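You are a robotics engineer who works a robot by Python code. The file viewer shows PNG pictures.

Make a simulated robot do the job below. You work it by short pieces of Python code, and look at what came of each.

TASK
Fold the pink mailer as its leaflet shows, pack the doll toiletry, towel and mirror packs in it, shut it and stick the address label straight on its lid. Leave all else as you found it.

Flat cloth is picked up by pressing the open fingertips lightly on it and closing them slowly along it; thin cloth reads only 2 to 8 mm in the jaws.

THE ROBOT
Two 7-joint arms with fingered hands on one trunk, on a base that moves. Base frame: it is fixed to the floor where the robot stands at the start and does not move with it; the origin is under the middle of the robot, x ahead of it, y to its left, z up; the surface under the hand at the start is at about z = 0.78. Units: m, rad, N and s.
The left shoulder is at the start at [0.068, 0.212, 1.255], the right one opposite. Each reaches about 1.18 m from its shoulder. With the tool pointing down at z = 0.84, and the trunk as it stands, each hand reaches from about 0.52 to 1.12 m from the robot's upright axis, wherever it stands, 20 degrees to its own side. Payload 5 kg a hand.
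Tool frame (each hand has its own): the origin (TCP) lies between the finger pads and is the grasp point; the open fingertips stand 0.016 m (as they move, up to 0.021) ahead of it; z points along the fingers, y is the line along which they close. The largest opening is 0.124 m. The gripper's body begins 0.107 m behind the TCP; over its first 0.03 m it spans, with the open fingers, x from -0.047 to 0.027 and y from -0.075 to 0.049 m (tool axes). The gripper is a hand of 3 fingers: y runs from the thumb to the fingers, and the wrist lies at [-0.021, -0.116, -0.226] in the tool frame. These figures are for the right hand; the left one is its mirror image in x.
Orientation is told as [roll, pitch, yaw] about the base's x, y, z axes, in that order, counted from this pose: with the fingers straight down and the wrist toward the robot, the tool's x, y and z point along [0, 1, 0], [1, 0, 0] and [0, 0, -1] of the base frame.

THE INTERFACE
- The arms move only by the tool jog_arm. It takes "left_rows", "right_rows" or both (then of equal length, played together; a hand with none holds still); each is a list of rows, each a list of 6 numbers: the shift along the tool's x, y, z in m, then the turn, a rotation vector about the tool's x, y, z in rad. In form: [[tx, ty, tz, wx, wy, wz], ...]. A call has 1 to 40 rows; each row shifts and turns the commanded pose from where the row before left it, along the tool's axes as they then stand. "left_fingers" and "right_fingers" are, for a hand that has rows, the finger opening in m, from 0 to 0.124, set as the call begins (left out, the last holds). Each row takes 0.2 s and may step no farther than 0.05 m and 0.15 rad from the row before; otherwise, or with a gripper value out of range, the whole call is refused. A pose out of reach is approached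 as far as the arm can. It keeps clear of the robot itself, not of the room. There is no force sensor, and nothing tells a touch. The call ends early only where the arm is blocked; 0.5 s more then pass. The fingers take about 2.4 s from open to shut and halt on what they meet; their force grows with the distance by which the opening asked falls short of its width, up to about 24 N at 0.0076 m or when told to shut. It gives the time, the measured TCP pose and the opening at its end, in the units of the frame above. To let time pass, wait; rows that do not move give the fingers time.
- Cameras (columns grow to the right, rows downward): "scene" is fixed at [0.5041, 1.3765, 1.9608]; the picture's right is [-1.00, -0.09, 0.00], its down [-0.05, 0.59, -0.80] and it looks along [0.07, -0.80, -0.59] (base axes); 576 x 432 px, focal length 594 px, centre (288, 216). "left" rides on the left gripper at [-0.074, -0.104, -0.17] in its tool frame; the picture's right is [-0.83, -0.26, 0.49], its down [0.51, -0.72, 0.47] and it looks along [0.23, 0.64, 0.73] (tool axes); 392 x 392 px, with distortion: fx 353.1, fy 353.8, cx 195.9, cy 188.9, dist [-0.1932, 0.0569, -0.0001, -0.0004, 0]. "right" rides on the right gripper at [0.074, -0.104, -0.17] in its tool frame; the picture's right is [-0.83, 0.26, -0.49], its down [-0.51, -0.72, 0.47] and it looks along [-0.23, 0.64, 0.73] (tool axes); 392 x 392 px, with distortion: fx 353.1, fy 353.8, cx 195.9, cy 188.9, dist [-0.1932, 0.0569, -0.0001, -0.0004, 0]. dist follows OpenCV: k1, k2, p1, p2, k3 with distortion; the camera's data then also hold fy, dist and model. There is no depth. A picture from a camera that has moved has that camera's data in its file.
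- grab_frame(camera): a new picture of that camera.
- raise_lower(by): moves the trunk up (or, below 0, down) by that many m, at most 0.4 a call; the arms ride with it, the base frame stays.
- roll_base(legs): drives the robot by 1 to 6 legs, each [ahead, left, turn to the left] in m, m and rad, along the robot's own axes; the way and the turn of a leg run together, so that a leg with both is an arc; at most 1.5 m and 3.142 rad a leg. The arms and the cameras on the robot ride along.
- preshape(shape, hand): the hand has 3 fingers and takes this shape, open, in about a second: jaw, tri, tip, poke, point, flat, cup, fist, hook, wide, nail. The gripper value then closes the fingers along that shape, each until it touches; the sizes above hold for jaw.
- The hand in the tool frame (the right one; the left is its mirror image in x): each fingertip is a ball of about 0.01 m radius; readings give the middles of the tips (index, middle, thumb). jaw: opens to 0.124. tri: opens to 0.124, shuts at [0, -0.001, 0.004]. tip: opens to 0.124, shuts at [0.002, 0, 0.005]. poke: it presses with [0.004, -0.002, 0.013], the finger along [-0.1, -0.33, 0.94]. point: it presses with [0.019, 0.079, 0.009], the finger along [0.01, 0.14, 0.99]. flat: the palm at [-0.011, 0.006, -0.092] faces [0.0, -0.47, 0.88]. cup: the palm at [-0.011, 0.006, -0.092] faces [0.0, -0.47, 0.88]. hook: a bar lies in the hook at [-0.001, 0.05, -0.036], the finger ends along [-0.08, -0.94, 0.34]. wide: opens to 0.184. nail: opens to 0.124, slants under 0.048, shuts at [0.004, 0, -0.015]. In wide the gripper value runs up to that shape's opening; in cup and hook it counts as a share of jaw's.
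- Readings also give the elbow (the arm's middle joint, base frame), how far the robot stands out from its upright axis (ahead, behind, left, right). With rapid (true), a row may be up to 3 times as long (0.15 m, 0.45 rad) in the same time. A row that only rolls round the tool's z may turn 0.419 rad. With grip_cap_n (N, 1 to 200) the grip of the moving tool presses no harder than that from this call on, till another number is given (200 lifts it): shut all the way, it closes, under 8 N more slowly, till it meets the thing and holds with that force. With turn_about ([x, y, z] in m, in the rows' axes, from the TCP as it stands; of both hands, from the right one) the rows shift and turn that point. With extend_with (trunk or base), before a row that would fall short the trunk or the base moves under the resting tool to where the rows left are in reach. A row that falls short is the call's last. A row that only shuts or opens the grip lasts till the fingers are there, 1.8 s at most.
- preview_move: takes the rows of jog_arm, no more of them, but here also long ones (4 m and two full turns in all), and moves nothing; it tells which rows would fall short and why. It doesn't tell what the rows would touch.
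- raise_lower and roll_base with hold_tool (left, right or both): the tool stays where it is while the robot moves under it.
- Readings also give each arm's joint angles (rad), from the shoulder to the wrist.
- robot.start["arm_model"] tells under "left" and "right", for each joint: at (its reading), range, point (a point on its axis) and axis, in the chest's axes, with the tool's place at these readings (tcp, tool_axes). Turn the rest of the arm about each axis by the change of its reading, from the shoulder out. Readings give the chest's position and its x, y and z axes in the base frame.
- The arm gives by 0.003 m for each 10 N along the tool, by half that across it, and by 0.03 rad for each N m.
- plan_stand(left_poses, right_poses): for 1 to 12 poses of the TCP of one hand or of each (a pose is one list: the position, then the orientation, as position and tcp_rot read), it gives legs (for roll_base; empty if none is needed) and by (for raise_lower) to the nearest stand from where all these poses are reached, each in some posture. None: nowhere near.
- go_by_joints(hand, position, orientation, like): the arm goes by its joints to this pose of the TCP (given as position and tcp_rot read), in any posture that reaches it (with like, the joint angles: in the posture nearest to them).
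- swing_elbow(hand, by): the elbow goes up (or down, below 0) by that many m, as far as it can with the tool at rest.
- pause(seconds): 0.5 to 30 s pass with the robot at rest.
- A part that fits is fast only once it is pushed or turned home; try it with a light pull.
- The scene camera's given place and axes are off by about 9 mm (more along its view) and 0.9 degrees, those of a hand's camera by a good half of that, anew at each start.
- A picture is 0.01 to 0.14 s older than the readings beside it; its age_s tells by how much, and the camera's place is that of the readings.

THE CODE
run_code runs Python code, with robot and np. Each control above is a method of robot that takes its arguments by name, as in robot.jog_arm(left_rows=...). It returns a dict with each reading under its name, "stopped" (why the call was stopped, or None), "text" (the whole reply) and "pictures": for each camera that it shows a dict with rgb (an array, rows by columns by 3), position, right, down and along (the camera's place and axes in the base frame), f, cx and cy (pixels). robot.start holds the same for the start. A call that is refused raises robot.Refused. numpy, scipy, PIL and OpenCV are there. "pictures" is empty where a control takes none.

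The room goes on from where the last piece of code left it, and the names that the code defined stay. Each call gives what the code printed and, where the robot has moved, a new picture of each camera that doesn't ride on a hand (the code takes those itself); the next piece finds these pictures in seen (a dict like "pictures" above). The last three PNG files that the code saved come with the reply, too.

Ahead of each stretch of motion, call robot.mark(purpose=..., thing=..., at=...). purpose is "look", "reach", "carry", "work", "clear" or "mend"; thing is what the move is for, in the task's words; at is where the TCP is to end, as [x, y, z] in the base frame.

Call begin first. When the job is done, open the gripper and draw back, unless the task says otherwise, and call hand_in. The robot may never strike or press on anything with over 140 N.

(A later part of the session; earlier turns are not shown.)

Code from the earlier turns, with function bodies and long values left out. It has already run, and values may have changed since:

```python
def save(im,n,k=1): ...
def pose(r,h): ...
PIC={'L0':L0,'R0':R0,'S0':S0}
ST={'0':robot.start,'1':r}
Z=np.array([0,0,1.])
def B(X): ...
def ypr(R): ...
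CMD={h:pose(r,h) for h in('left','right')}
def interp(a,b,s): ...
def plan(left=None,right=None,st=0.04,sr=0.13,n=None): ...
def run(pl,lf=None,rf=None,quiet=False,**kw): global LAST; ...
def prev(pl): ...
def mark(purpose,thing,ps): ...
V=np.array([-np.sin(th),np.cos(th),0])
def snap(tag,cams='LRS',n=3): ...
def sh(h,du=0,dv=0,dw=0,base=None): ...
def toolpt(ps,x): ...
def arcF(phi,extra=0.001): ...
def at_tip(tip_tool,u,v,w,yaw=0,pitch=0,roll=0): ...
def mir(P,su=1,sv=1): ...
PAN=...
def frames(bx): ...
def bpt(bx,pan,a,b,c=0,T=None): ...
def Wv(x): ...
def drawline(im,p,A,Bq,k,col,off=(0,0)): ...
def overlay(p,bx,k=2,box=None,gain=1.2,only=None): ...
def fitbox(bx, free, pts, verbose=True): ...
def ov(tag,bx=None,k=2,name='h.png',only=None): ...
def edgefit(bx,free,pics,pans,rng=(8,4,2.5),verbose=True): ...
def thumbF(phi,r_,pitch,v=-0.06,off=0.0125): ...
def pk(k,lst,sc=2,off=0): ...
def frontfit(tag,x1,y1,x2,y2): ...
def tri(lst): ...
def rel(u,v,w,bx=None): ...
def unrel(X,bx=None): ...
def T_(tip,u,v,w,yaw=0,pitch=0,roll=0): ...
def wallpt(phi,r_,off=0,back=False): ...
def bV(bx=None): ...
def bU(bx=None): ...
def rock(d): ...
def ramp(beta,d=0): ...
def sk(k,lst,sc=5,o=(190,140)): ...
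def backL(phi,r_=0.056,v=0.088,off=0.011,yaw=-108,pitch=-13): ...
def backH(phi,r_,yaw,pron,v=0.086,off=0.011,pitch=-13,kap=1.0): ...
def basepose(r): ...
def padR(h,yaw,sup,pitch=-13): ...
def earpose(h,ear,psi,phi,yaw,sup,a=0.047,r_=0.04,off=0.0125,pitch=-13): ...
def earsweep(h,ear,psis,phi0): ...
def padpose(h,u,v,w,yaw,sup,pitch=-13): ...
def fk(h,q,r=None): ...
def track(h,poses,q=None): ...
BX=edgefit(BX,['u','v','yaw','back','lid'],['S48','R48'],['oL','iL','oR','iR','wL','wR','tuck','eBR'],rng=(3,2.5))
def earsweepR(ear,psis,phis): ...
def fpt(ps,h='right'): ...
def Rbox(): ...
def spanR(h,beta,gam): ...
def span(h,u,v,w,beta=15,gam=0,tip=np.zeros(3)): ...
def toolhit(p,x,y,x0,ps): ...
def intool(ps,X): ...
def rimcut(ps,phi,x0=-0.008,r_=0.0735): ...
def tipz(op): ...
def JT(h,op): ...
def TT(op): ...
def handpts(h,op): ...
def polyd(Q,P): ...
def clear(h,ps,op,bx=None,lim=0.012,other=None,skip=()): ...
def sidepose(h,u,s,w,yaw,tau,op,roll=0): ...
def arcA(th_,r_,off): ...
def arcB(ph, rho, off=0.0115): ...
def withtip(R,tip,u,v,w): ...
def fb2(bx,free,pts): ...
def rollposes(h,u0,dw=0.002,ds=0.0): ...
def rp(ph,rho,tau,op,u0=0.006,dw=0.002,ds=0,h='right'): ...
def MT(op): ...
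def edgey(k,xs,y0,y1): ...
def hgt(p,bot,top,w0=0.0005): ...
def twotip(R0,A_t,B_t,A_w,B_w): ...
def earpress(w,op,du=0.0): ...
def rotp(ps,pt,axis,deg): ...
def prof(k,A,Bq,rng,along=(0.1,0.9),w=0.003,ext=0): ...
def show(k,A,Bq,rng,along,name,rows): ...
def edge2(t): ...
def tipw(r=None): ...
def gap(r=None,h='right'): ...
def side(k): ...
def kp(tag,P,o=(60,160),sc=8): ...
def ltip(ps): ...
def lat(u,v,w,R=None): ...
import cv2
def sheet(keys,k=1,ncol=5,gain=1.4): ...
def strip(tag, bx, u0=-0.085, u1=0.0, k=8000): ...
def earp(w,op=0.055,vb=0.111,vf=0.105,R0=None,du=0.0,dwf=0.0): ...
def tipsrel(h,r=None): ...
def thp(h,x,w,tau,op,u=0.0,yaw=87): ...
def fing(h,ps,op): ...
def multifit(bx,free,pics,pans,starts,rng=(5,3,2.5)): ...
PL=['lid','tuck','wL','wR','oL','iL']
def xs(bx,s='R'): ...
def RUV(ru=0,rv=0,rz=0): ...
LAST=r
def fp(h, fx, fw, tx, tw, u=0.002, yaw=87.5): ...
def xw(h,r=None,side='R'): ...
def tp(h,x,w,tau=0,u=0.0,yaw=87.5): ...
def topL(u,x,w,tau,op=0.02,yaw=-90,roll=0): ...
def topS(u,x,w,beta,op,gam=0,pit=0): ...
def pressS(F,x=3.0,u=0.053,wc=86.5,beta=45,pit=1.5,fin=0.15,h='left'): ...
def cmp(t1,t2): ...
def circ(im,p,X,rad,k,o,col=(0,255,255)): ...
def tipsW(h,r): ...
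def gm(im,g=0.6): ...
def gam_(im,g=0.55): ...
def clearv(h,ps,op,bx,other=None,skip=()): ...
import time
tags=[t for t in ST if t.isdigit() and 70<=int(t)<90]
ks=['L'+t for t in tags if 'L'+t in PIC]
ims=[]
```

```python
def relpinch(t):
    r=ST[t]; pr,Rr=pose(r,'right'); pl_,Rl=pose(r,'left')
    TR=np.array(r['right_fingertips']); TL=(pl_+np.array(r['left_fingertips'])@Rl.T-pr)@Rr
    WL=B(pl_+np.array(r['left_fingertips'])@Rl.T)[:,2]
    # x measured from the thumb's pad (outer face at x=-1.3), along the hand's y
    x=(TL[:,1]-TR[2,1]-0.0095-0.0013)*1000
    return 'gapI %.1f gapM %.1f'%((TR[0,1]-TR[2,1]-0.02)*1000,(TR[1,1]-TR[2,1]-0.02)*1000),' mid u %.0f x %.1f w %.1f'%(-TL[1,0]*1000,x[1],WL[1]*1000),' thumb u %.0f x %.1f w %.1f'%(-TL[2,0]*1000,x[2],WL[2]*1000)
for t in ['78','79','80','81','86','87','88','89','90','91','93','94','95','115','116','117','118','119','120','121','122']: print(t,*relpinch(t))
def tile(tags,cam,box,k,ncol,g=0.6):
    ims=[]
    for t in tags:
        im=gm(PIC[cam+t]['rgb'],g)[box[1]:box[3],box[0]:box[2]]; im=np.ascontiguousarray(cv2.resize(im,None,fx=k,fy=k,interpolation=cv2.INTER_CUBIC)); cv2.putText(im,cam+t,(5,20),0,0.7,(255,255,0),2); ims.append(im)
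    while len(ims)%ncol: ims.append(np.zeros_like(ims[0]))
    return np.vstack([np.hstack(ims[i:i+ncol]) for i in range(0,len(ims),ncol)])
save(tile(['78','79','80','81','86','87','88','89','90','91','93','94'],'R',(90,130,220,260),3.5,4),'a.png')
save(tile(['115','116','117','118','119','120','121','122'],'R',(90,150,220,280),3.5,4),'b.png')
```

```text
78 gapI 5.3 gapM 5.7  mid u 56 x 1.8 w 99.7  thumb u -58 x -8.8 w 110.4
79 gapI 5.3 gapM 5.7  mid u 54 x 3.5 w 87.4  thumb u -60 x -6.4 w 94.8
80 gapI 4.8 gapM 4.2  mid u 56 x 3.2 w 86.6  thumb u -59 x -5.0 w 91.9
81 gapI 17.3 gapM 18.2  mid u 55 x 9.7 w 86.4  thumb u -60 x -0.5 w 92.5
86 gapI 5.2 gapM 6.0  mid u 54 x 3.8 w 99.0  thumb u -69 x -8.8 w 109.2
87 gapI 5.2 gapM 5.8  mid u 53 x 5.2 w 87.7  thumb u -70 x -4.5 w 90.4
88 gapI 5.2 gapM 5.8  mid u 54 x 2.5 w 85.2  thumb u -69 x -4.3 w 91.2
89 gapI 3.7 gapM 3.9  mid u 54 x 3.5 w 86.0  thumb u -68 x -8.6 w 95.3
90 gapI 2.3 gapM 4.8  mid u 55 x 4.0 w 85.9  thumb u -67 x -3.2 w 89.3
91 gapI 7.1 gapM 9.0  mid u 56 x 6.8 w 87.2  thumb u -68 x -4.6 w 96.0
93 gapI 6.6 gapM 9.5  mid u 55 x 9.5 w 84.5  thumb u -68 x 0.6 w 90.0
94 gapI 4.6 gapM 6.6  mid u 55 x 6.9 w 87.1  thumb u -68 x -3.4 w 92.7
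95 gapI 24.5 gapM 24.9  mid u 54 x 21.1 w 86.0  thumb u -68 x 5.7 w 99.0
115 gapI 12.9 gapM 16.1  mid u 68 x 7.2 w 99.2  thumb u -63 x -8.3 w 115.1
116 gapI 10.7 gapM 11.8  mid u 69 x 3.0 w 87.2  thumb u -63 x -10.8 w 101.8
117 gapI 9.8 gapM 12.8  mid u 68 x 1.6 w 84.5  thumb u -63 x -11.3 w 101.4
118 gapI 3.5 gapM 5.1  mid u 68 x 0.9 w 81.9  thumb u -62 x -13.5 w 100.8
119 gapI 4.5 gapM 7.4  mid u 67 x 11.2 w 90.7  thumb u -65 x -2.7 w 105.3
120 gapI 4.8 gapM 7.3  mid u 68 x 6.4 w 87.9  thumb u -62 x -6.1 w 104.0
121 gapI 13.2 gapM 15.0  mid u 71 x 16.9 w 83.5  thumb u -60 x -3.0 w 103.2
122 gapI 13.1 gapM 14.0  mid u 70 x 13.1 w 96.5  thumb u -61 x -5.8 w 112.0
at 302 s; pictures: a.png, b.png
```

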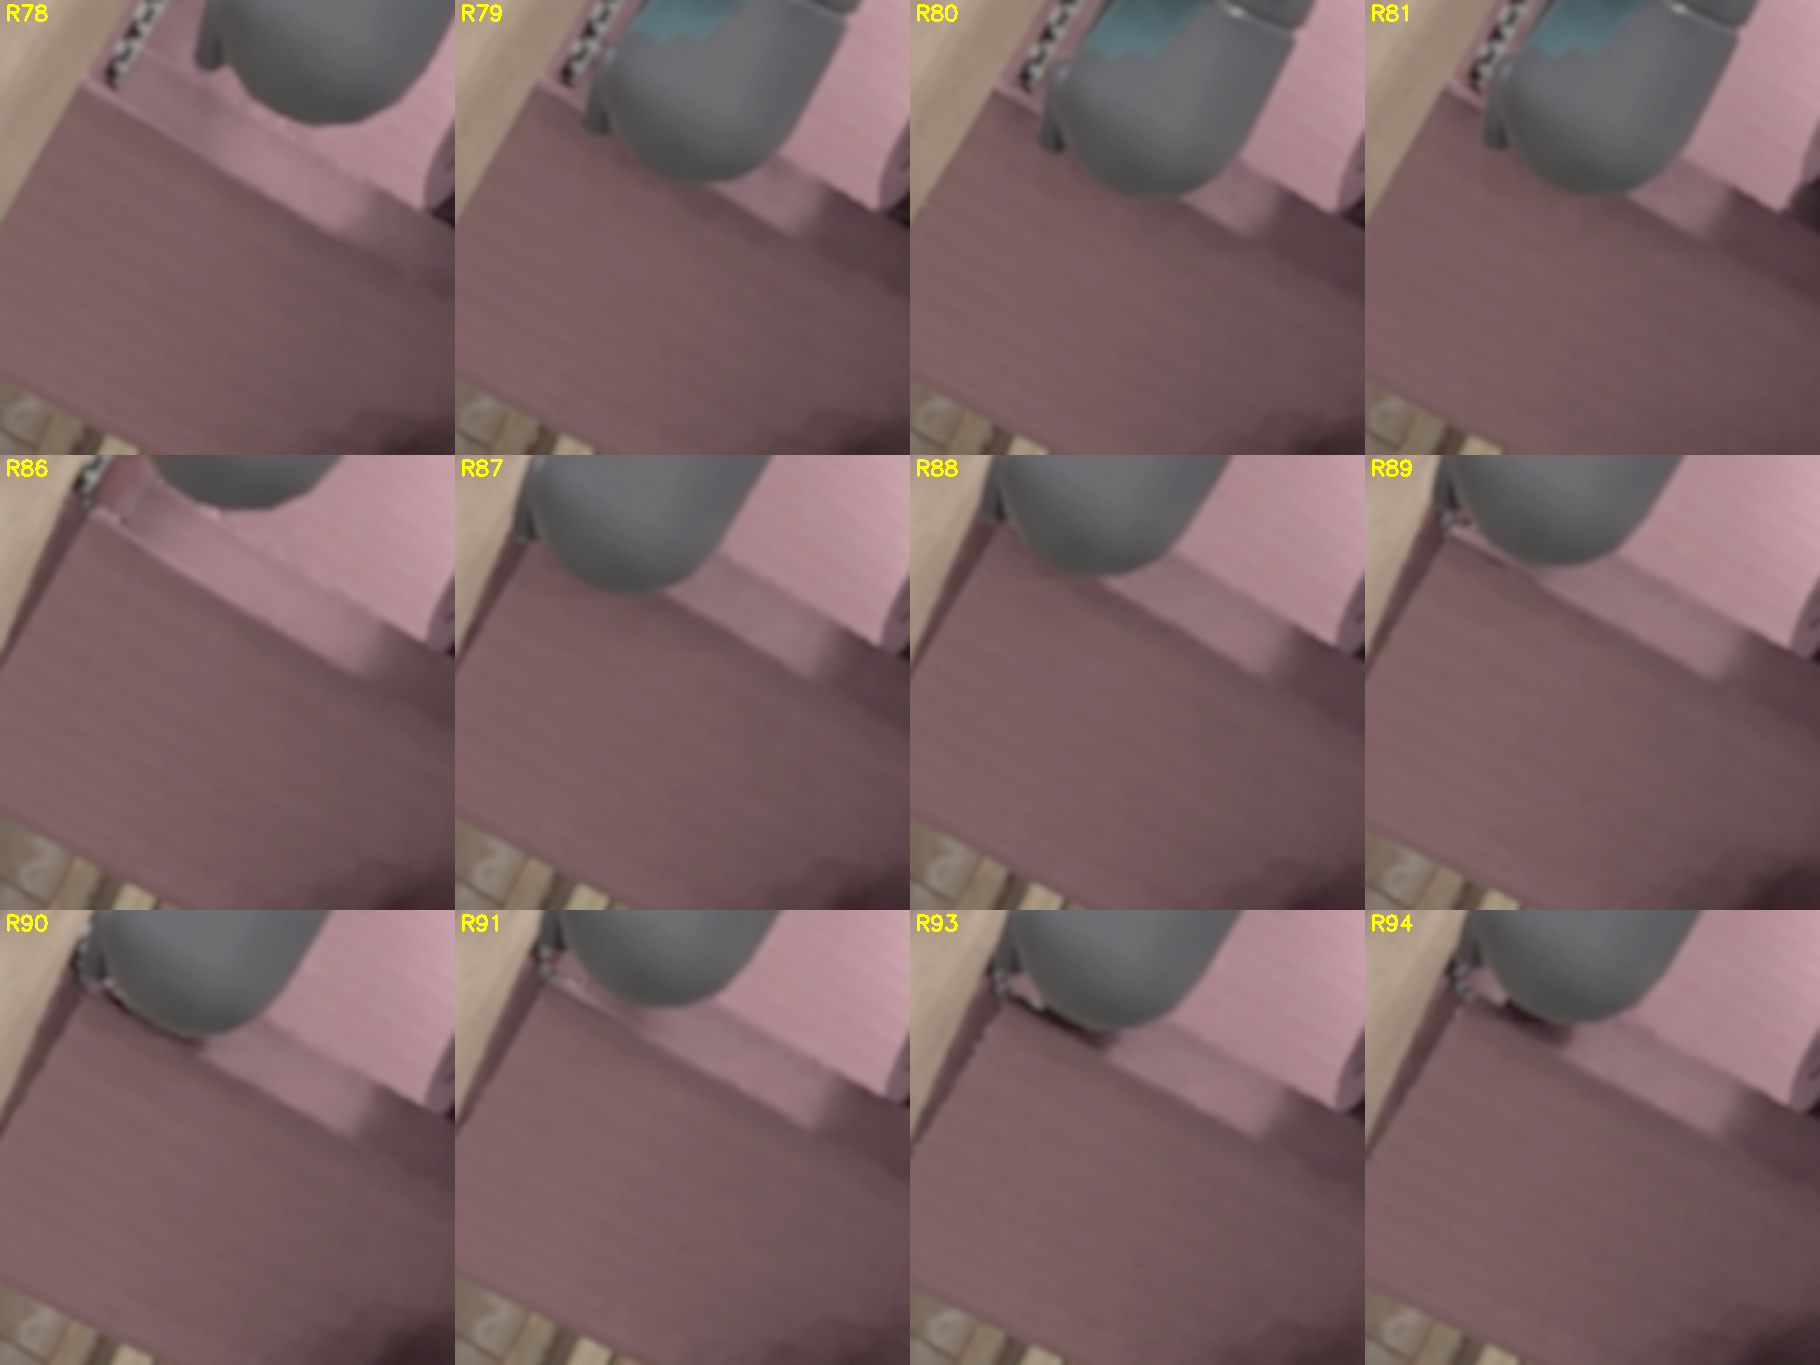

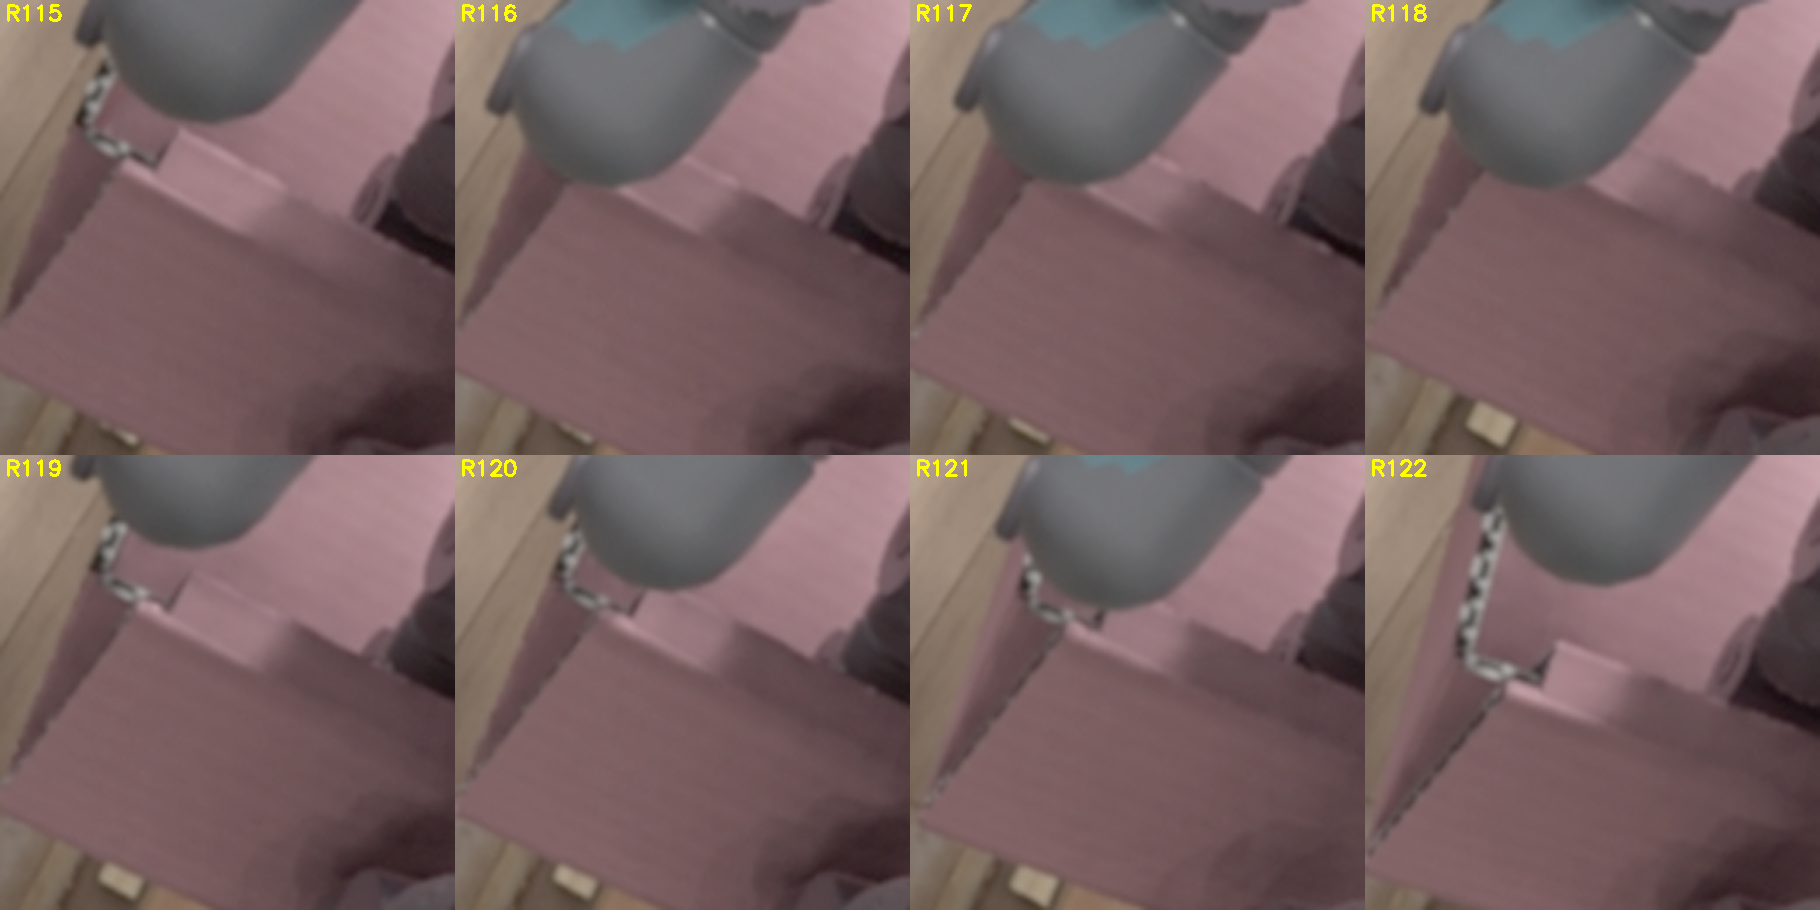

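```python
BX0=dict(BX)
BXT=dict(BX,u=-0.095,v=0.013,yaw=2.0,oR=90,bR=66,iR=114)
BX=dict(BXT)
def IT(op,h='left'): return np.array([-0.009 if h=='left' else 0.009,op/2+0.0098,tipz(op)])
def MTh(op,h='left'): return np.array([0.016 if h=='left' else -0.016,op/2+0.0098,tipz(op)])
def tips3(h,op): return np.array([IT(op,h),MTh(op,h),TT(op)])
def cornerpose(h,op,yaw,pit,rol,u,x=19.0,w=13.6):
    k=-1 if h=='left' else 1      # side of the wall worked on
    p,R=T_(np.zeros(3),0,0,0,yaw,pit,rol)
    X=unrel(B(p+tips3(h,op)@R.T)); i=np.argmax(k*X[:,1]); 
    d=np.array([u-X[i,0],k*(0.116-x/1000)-X[i,1],w/1000-X[:,2].min()])
    return T_(np.zeros(3),*d,yaw,pit,rol),X+d,i
def campos(h,ps): return ps[0]+ps[1]@np.array([-0.074 if h=='left' else 0.074,-0.104,-0.17])
def visible(h,ps,op,other,pts):
    c=B(campos(h,ps)); out=[]
    n1,X,r1=handpts(h,op); X=B(ps[0]+X@ps[1].T); m=np.array([n!='cam' for n in n1]); X=X[m]; r1=r1[m]
    n2,Y,r2=handpts('left' if h=='right' else 'right',other[1]); Y=B(other[0][0]+Y@other[0][1].T)
    A=np.vstack([X,Y]); rr=np.r_[r1,r2]
    ax=np.array([0.23 if h=='left' else -0.23,0.64,0.73]); rt=np.array([-0.83,-0.26,0.49]) if h=='left' else np.array([-0.83,0.26,-0.49]); dn=np.array([0.51 if h=='left' else -0.51,-0.72,0.47])
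    for P in pts:
        Pw=rel(*P); d=Pw-c; L=np.linalg.norm(d); d/=L; t=np.clip((A-c)@d,0.02,L); ok=(np.linalg.norm(A-c-t[:,None]*d,axis=1)>rr).all()
        cr=unrel(c); f=(-0.083-cr[0])/(P[0]-cr[0]) if cr[0]<-0.083 else 0
        if f>0 and cr[2]+f*(P[2]-cr[2])<0.078: ok=False
        dt=ps[1].T@(Wv(Pw)-campos(h,ps)); 
        if abs(dt@rt/(dt@ax))>0.56 or abs(dt@dn/(dt@ax))>0.56: ok=False
        out.append(bool(ok))
    return out
def clear2(h,ps,op,bx,others,ign=(('idxT','iR'),('midT','iR'),('thT','iR'),('idxT','base'),('midT','base'),('thT','base'),('idxT','eBR'),('idxT','eFR'),('midT','eBR'),('idxT','oR'))):
    nm,X,rad=handpts(h,op); X=B(ps[0]+X@ps[1].T); T=frames(bx); best=(1,''); nm=np.array(nm); tip=np.array([n.endswith('T') for n in nm])
    s='R' if h=='left' else 'L'
    for n,(_,_,P) in PAN.items():
        R,t=T[n]; L=(X-t)@R; d=np.hypot(polyd(L[:,:2],P),L[:,2])-rad-0.0013
        if n in('base','i'+s,'o'+s,'eB'+s,'eF'+s): d=np.where(tip,1,d+0.004)
        i=d.argmin()
        if d[i]<best[0]: best=(d[i],nm[i]+'-'+n)
    for o in others:
        n2,Y,r2=handpts('left' if h=='right' else 'right',o[1]); Y=B(o[0][0]+Y@o[0][1].T)
        D=np.linalg.norm(X[:,None]-Y,axis=2)-rad[:,None]-r2; i,j=np.unravel_index(D.argmin(),D.shape)
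        if D[i,j]<best[0]: best=(D[i,j],nm[i]+'-O'+n2[j])
    return best
RP=(tp('right',3.2,33,0,-0.015,87),0.005); RP2=(tp('right',3.2,60,0,-0.015,87),0.018); RT=(tp('right',-3.5,89,0,-0.005,90),0.0)
tabs=[(u,-0.107,0.0036) for u in(-0.05,-0.04,-0.03,0.03,0.04,0.05)]
res=[]; t0=time.time()
for op in(0.0,0.03,0.06,0.075,0.09):
  for yaw in(-60,-45,-30,-15,0):
    for pit in(-30,-15,0,10):
      for rol in(-50,-40,-30,-20):
        for u in(0.033,0.042,0.05):
          ps,X,i=cornerpose('left',op,yaw,pit,rol,u)
          if X[i,2]>0.034: continue
          c=clear2('left',ps,op,BX,[RP,RP2,RT])
          if c[0]>0.002: res.append((c[0],c[1],op,yaw,pit,rol,u,i,X,ps))
print(time.time()-t0,len(res))
res.sort(key=lambda a:-a[0])
for r in res[:30]:
    X=r[8]; print('%.1f'%(r[0]*1000),r[1:8],np.c_[X[:,0]*1000,116+X[:,1]*1000,X[:,2]*1000].round(0).tolist(),''.join('.v'[v] for v in visible('left',r[9],r[2],RT,tabs)))
BX=dict(BX0)
```

```text
10.867512464523315 43
12.0 ('thT-OidxT', 0.075, 0, 0, -50, 0.042, np.int64(0)) [[42.0, 19.0, 33.0], [42.0, 35.0, 14.0], [-53.0, 26.0, 26.0]] ..vvvv
10.5 ('th-Oidx', 0.075, 0, 0, -40, 0.042, np.int64(0)) [[42.0, 19.0, 30.0], [42.0, 38.0, 14.0], [-53.0, 27.0, 25.0]] vvvvvv
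10.0 ('thT-front', 0.075, -15, 0, -40, 0.033, np.int64(0)) [[33.0, 19.0, 30.0], [38.0, 37.0, 14.0], [-57.0, 51.0, 25.0]] vvvv..
10.0 ('thT-front', 0.075, -15, 0, -50, 0.033, np.int64(0)) [[33.0, 19.0, 33.0], [37.0, 35.0, 14.0], [-57.0, 50.0, 26.0]] vvvvv.
9.5 ('palm-Omid', 0.06, -15, 0, -30, 0.033, np.int64(0)) [[33.0, 19.0, 26.0], [39.0, 40.0, 14.0], [-42.0, 48.0, 22.0]] vvvv..
8.5 ('palm-Omid', 0.075, -15, 0, -30, 0.033, np.int64(0)) [[33.0, 19.0, 26.0], [39.0, 40.0, 14.0], [-57.0, 52.0, 22.0]] vvvv..
8.3 ('mid-back', 0.06, -15, 0, -40, 0.033, np.int64(0)) [[33.0, 19.0, 30.0], [38.0, 37.0, 14.0], [-43.0, 47.0, 25.0]] vvvv..
8.3 ('mid-back', 0.03, -15, -15, -40, 0.033, np.int64(0)) [[33.0, 19.0, 31.0], [42.0, 36.0, 16.0], [-11.0, 39.0, 14.0]] vvvvv.
8.2 ('th-Oidx', 0.09, 0, 10, -50, 0.05, np.int64(0)) [[50.0, 19.0, 32.0], [47.0, 35.0, 14.0], [-60.0, 26.0, 45.0]] ..vvvv
7.4 ('mid-back', 0.075, -15, 10, -40, 0.033, np.int64(0)) [[33.0, 19.0, 29.0], [35.0, 38.0, 14.0], [-57.0, 51.0, 41.0]] vvvv..
7.3 ('thT-OidxT', 0.06, 0, 0, -40, 0.033, np.int64(0)) [[33.0, 19.0, 30.0], [33.0, 38.0, 14.0], [-47.0, 27.0, 25.0]] v.vvv.
7.3 ('thT-front', 0.075, 0, 10, -50, 0.033, np.int64(0)) [[33.0, 19.0, 32.0], [30.0, 35.0, 14.0], [-62.0, 26.0, 43.0]] ..vv..
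7.2 ('th-Oidx', 0.075, 0, 10, -40, 0.033, np.int64(0)) [[33.0, 19.0, 29.0], [30.0, 38.0, 14.0], [-62.0, 27.0, 41.0]] .vvv..
7.1 ('mid-back', 0.075, -15, 10, -50, 0.033, np.int64(0)) [[33.0, 19.0, 32.0], [34.0, 35.0, 14.0], [-57.0, 50.0, 43.0]] vvvv..
7.0 ('thT-front', 0.09, 0, 0, -50, 0.05, np.int64(0)) [[50.0, 19.0, 33.0], [50.0, 35.0, 14.0], [-60.0, 26.0, 26.0]] ..vvvv
6.9 ('th-Oidx', 0.03, -15, -15, -30, 0.033, np.int64(0)) [[33.0, 19.0, 30.0], [42.0, 39.0, 18.0], [-11.0, 39.0, 14.0]] vvvvv.
6.8 ('thT-front', 0.09, 0, 0, -40, 0.05, np.int64(0)) [[50.0, 19.0, 30.0], [50.0, 38.0, 14.0], [-60.0, 27.0, 25.0]] .vvvvv
6.5 ('thT-OidxT', 0.06, 0, 0, -50, 0.033, np.int64(0)) [[33.0, 19.0, 33.0], [33.0, 35.0, 14.0], [-47.0, 26.0, 26.0]] v..vv.
6.5 ('mid-back', 0.09, -30, 0, -30, 0.033, np.int64(0)) [[33.0, 19.0, 26.0], [44.0, 38.0, 14.0], [-58.0, 81.0, 22.0]] vvvv..
6.3 ('mid-back', 0.06, -15, 0, -50, 0.033, np.int64(0)) [[33.0, 19.0, 33.0], [37.0, 35.0, 14.0], [-43.0, 46.0, 26.0]] vvvvv.
5.8 ('th-Oidx', 0.075, 0, 10, -50, 0.042, np.int64(0)) [[42.0, 19.0, 32.0], [39.0, 35.0, 14.0], [-53.0, 26.0, 43.0]] ...vv.
5.6 ('th-Oidx', 0.075, -15, 10, -30, 0.033, np.int64(0)) [[33.0, 19.0, 26.0], [37.0, 40.0, 14.0], [-56.0, 51.0, 39.0]] vvvv..
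5.6 ('mid-back', 0.075, -15, 0, -30, 0.042, np.int64(0)) [[42.0, 19.0, 26.0], [48.0, 40.0, 14.0], [-48.0, 52.0, 22.0]] vvvvv.
4.8 ('thT-front', 0.075, 0, 0, -50, 0.033, np.int64(0)) [[33.0, 19.0, 33.0], [33.0, 35.0, 14.0], [-62.0, 26.0, 26.0]] .vvvv.
4.7 ('thT-front', 0.075, 0, 0, -40, 0.033, np.int64(0)) [[33.0, 19.0, 30.0], [33.0, 38.0, 14.0], [-62.0, 27.0, 25.0]] vvvvv.
4.7 ('thT-OidxT', 0.075, 0, 0, -50, 0.05, np.int64(0)) [[50.0, 19.0, 33.0], [50.0, 35.0, 14.0], [-45.0, 26.0, 26.0]] v..vvv
4.6 ('thT-front', 0.09, -15, 0, -40, 0.042, np.int64(0)) [[42.0, 19.0, 30.0], [47.0, 37.0, 14.0], [-63.0, 55.0, 25.0]] vvvvv.
4.5 ('thT-front', 0.09, -15, 0, -50, 0.042, np.int64(0)) [[42.0, 19.0, 33.0], [46.0, 35.0, 14.0], [-63.0, 54.0, 26.0]] vvvvvv
4.5 ('thT-front', 0.09, -15, 0, -30, 0.042, np.int64(0)) [[42.0, 19.0, 26.0], [48.0, 40.0, 14.0], [-62.0, 56.0, 22.0]] vvvvv.
4.3 ('th-Oidx', 0.075, 0, 0, -40, 0.05, np.int64(0)) [[50.0, 19.0, 30.0], [50.0, 38.0, 14.0], [-45.0, 27.0, 25.0]] v.vvvv
at 302 s; pictures: none, as the robot has not moved
```

```python
BX=dict(BXT)
OPC=0.075
cp,Xc,_=cornerpose('left',OPC,3,0,-40,0.042,x=21)
print(np.c_[Xc[:,0]*1000,116+Xc[:,1]*1000,Xc[:,2]*1000].round(0).tolist(),clear2('left',cp,OPC,BX,[RP,RP2,RT]))
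pre=(cp[0]+0.02*V+0.088*Z,cp[1])
BX=dict(BX0)
r0=CMD['right']; r1=rotp(sh('right',0.081,0,0.0005),sh('right',0.081,0,0.0005)[0],Z,-2)
l0=CMD['left']; l1=sh('left',0.004,0.035,0.006)
pl={'right':[r0,r0]+[interp(r0,r1,s) for s in(0.1,0.3,0.55,0.78,0.93,1)],
    'left':[interp(l0,l1,0.45),l1]+[interp(l1,pre,s) for s in(0.1,0.3,0.55,0.78,0.93,1)]}
for i,s in enumerate((0,0,0.1,0.3,0.55,0.78,0.93,1)):
    bx=dict(BX0,u=-0.180+0.085*s,v=0.013,yaw=4-2*s) if i>0 else BX0
    print(i,clear('left',pl['left'][i],0.11 if i<2 else 0.09,bx,other=(pl['right'][i],0.01)))
prev(pl)
```

```text
[[42.0, 21.0, 30.0], [41.0, 40.0, 14.0], [-54.0, 24.0, 25.0]] (np.float64(0.010288605315115601), 'th-Oidx')
0 th-OTHERpalm:13
1 mid-lid:11 th-OTHERpalm:14
2 th-OTHERpalm:8
3 th-OTHERpalm:9
4 th-OTHERidx:11
5 th-OTHERidx:12
6 thT-OTHERidx:13
7 thT-OTHERidx:13
every row is in reach
left fingertips at the last pose, as now bent (base frame): [[0.481, -0.19, 0.897], [0.485, -0.171, 0.881], [0.352, -0.16, 0.892]]
right fingertips at the last pose, as now bent (base frame): [[0.395, -0.193, 0.812], [0.419, -0.199, 0.812], [0.396, -0.228, 0.814]]
at 302 s; pictures: scene
```

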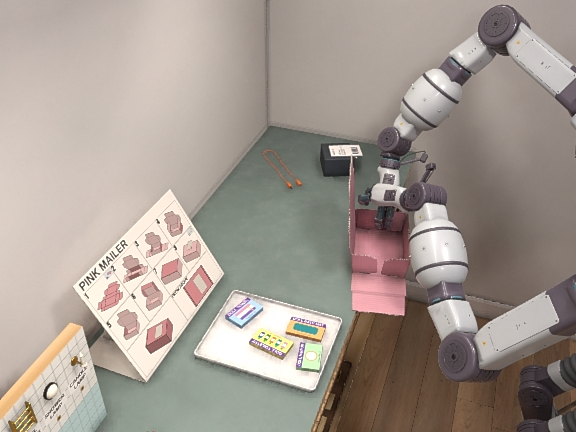

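```python
pre=(cp[0]+0.035*V+0.088*Z,cp[1]); l1=sh('left',0.003,0.045,0.006)
pl={'right':[r0,r0]+[interp(r0,r1,s) for s in(0.1,0.3,0.55,0.78,0.93,1)],
    'left':[interp(l0,l1,0.45),l1]+[interp(l1,pre,s) for s in(0.1,0.3,0.55,0.78,0.93,1)]}
mark('mend','pink mailer',r1)
run(pl,lf=0.08,rf=0,grip_cap_n=200)
snap('124'); print(gap(),LAST['right_fingertips'])
BX=dict(BXT)
BX=multifit(BX,['u','v','yaw','back'],['S124','L124'],PL,[{},{'u':-0.09},{'u':-0.10},{'yaw':4},{'yaw':0}])
ov('124',BX); save(overlay(PIC['S124'],BX,4,(290,130,440,330)),'s.png')
```

```text
t 304.2 stopped None
right [-0.1071 -0.101   0.0357] [89.3 -0.3  0.1] err mm [-1.2 -0.  -1.8] deg 0.4 open 0.0086 elbow [-0.39 -0.3   0.58] q [-0.766, 2.416, 0.408, 1.468, -0.061, 0.745, 1.197]
   tips [[-0.1158, -0.0917, 0.0321], [-0.0907, -0.0867, 0.0318], [-0.1074, -0.1143, 0.0339]]
left [-0.1002 -0.0399  0.1149] [  5.1   0.  -39.8] err mm [-2.5 -0.1 -0.4] deg 0.2 open 0.0809 elbow [-0.45  0.45  0.11] q [1.093, 0.11, -0.901, 1.744, 0.264, -1.182, 1.36]
   tips [[-0.051, -0.0455, 0.1171], [-0.0506, -0.0262, 0.1022], [-0.1507, -0.0469, 0.1115]]
EXTRA ["left joints allow a turn about the tool's z of: [1.047, -1.92]", "right joints allow a turn about the tool's z of: [2.269, -2.269]"]
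0.0015 [[0.0088, 0.0092, 0.0037], [-0.0162, 0.0145, 0.004], [0.0002, -0.0133, 0.0017]]
96 0.51 {'u': -0.1075, 'v': 0.0149, 'yaw': 9.7051, 'back': 83.0166}
95 0.48 {'u': -0.1071, 'v': 0.0148, 'yaw': 9.7083, 'back': 83.0893}
at 304 s; pictures: scene, h.png, s.png
```

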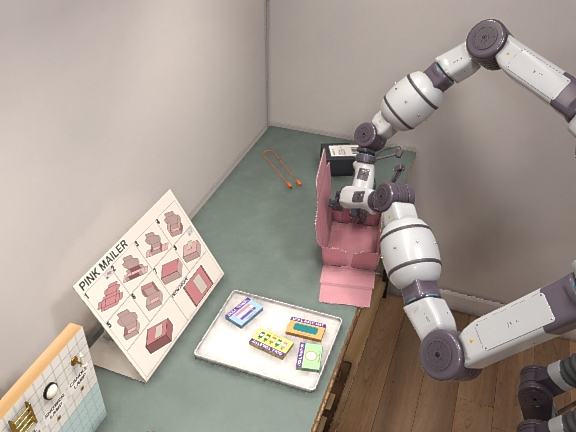

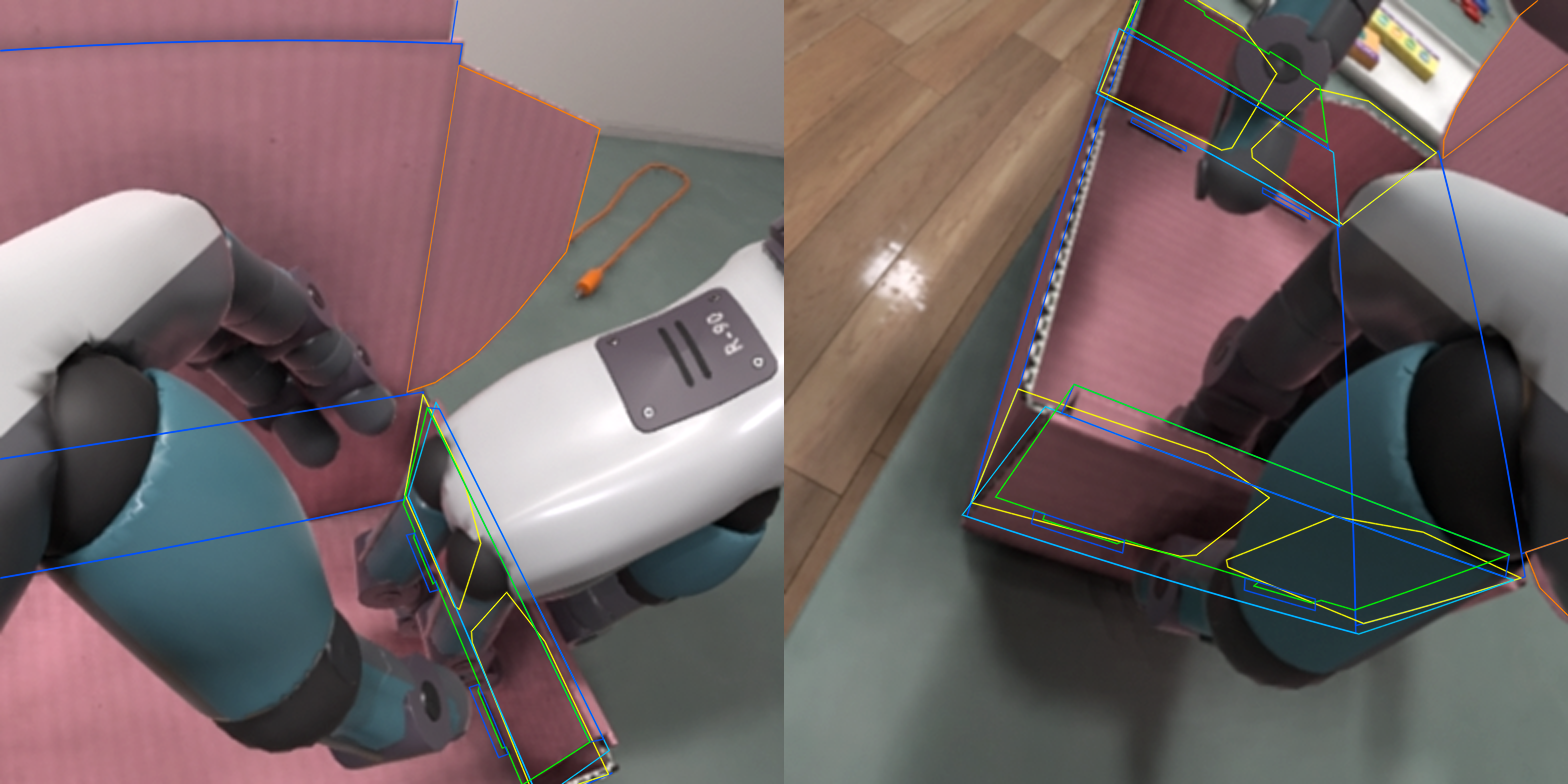

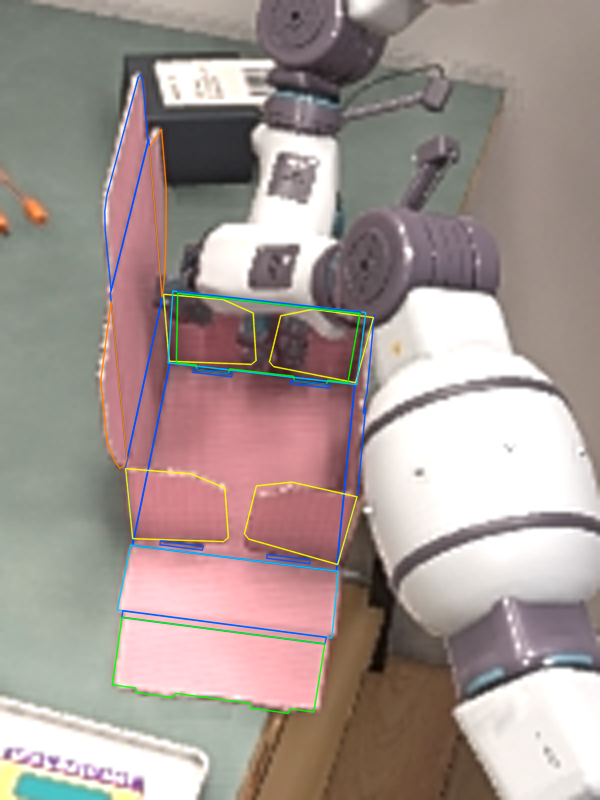

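```python
print(xw('right'))
print(PL)
b2=multifit(BX,['u','v','yaw','back','front'],['S124','L124','R124'],PL+['front','oR'],[{},{'v':0.012},{'yaw':11},{'yaw':11,'v':0.012,'u':-0.11}])
BXs=dict(BX); BX=b2; print(xw('right'))
ov('124',b2,k=2)
im=gm(PIC['L124']['rgb'],0.55)[230:392,160:322]; save(cv2.resize(im,None,fx=6,fy=6,interpolation=cv2.INTER_CUBIC),'a.png')
```

```text
[[-26.1, 12.3, 32.1], [-0.6, 13.0, 31.8], [-21.7, -11.4, 33.9]]
['lid', 'tuck', 'wL', 'wR', 'oL', 'iL']
97 0.57 {'u': -0.1094, 'v': 0.0163, 'yaw': 9.504, 'back': 82.6871, 'front': 16021.1455}
94 0.37 {'u': -0.1088, 'v': 0.0161, 'yaw': 9.5441, 'back': 82.8448, 'front': -40.9235}
[[-24.1, 10.6, 32.1], [1.5, 11.4, 31.8], [-19.6, -13.1, 33.9]]
at 304 s; pictures: h.png, a.png
```

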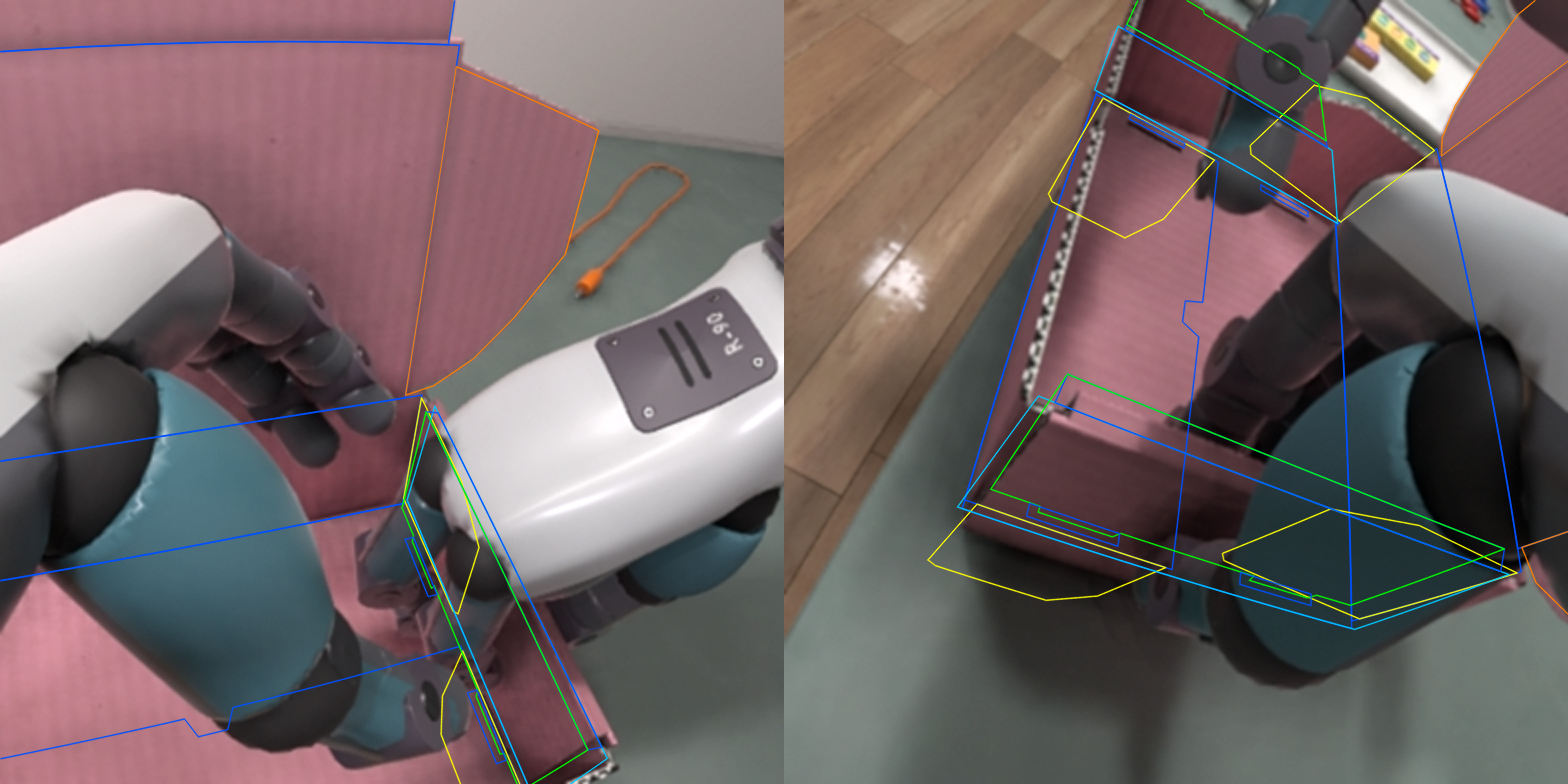

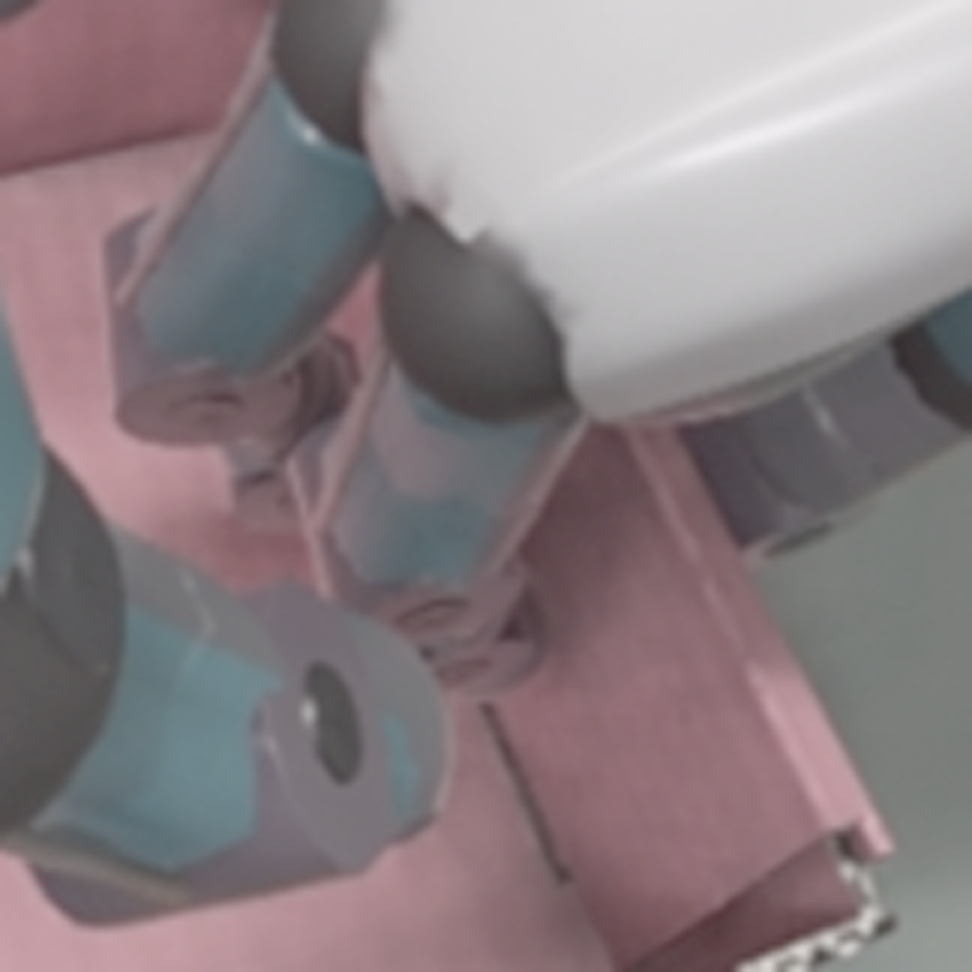

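```python
BX=dict(BXs,v=0.0129,yaw=9.8); print(xw('right'),xw('left'))
OPC=0.08
def lcorner(x,w,u=0.043,yaw=3.5): return cornerpose('left',OPC,yaw,0,-40,u,x=x,w=w)[0]
RN=(pose(LAST,'right'),0.006)
wps=[lcorner(42,55),lcorner(24,24),lcorner(20,15),lcorner(19.5,9)]
pl=plan(left=wps[:2],st=0.022); pl['left']+=[wps[2],wps[3]]
for ps in pl['left']:
    X=unrel(B(ps[0]+tips3('left',OPC)@ps[1].T)); print(np.c_[X[:,0]*1000,116+X[:,1]*1000,X[:,2]*1000].round(0).tolist(),clear('left',ps,OPC,other=RN))
prev(pl)
```

```text
[[-25.9, 14.4, 32.1], [-0.4, 15.0, 31.8], [-21.6, -9.3, 33.9]] [[45.7, 48.8, 117.1], [49.4, 67.7, 102.2], [-52.7, 64.4, 111.5]]
[[47.0, 46.0, 98.0], [47.0, 65.0, 81.0], [-53.0, 55.0, 93.0]] thT-OTHERidx:11
[[44.0, 43.0, 77.0], [43.0, 62.0, 61.0], [-57.0, 46.0, 72.0]] thT-OTHERidx:13
[[43.0, 35.0, 58.0], [42.0, 54.0, 42.0], [-58.0, 36.0, 53.0]] thT-OTHERidx:14
[[43.0, 24.0, 40.0], [42.0, 43.0, 24.0], [-58.0, 25.0, 35.0]] idxT-iR:6 idxT-eBR:8 midT-base:11 thT-front:11 thT-eFR:11 thT-OTHERidxT:13
[[43.0, 20.0, 31.0], [42.0, 39.0, 15.0], [-58.0, 21.0, 26.0]] midT-base:2 idxT-iR:2 midT-table:4 idxT-eBR:4 thT-eFR:7 idxT-oR:9 thT-front:10 th-OTHERidx:11
[[43.0, 20.0, 25.0], [42.0, 39.0, 9.0], [-58.0, 21.0, 20.0]] midT-base:-4 midT-table:-2 idxT-iR:2 idxT-eBR:4 thT-eFR:6 idxT-oR:8 thT-front:9 th-OTHERidx:12
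every row is in reach
left fingertips at the last pose, as now bent (base frame): [[0.46, -0.201, 0.804], [0.461, -0.183, 0.788], [0.36, -0.191, 0.798]]
at 304 s; pictures: scene
```

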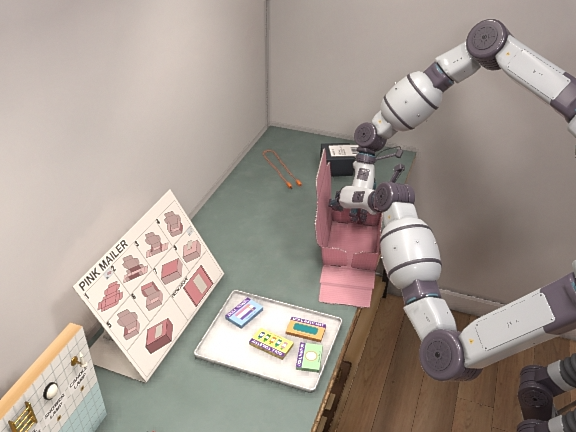

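```python
mark('reach','inner side wall of the mailer',pl['left'][-1])
run(pl)
snap('125'); print(xw('left'),xw('right'),gap())
def zoom(key,box,k=6,g=0.55): 
    im=gm(PIC[key]['rgb'],g)[box[1]:box[3],box[0]:box[2]]; return np.ascontiguousarray(cv2.resize(im,None,fx=k,fy=k,interpolation=cv2.INTER_CUBIC))
ov('125',BX,only=['base','iR','back','front'])
save(zoom('L125',(130,170,330,392),5),'a.png')
```

```text
t 305.8 stopped None
left [-0.1002 -0.0752  0.0262] [ 13.7  -1.1 -39.9] err mm [-0.8  1.6  3.5] deg 1.2 open 0.0808 elbow [-0.49  0.41  0.08] q [0.988, 0.021, -0.953, 1.602, -0.019, -1.091, 1.525]
   tips [[-0.0501, -0.0732, 0.0297], [-0.054, -0.0554, 0.0151], [-0.149, -0.0896, 0.0218]]
EXTRA ["left joints allow a turn about the tool's z of: [6.283, -2.094]"]
[[41.9, 21.4, 29.7], [41.1, 39.6, 15.1], [-58.3, 22.1, 21.8]] [[-24.4, 13.1, 33.0], [1.6, 13.1, 32.7], [-20.1, -10.6, 34.8]] 0.0015
at 306 s; pictures: scene, h.png, a.png
```

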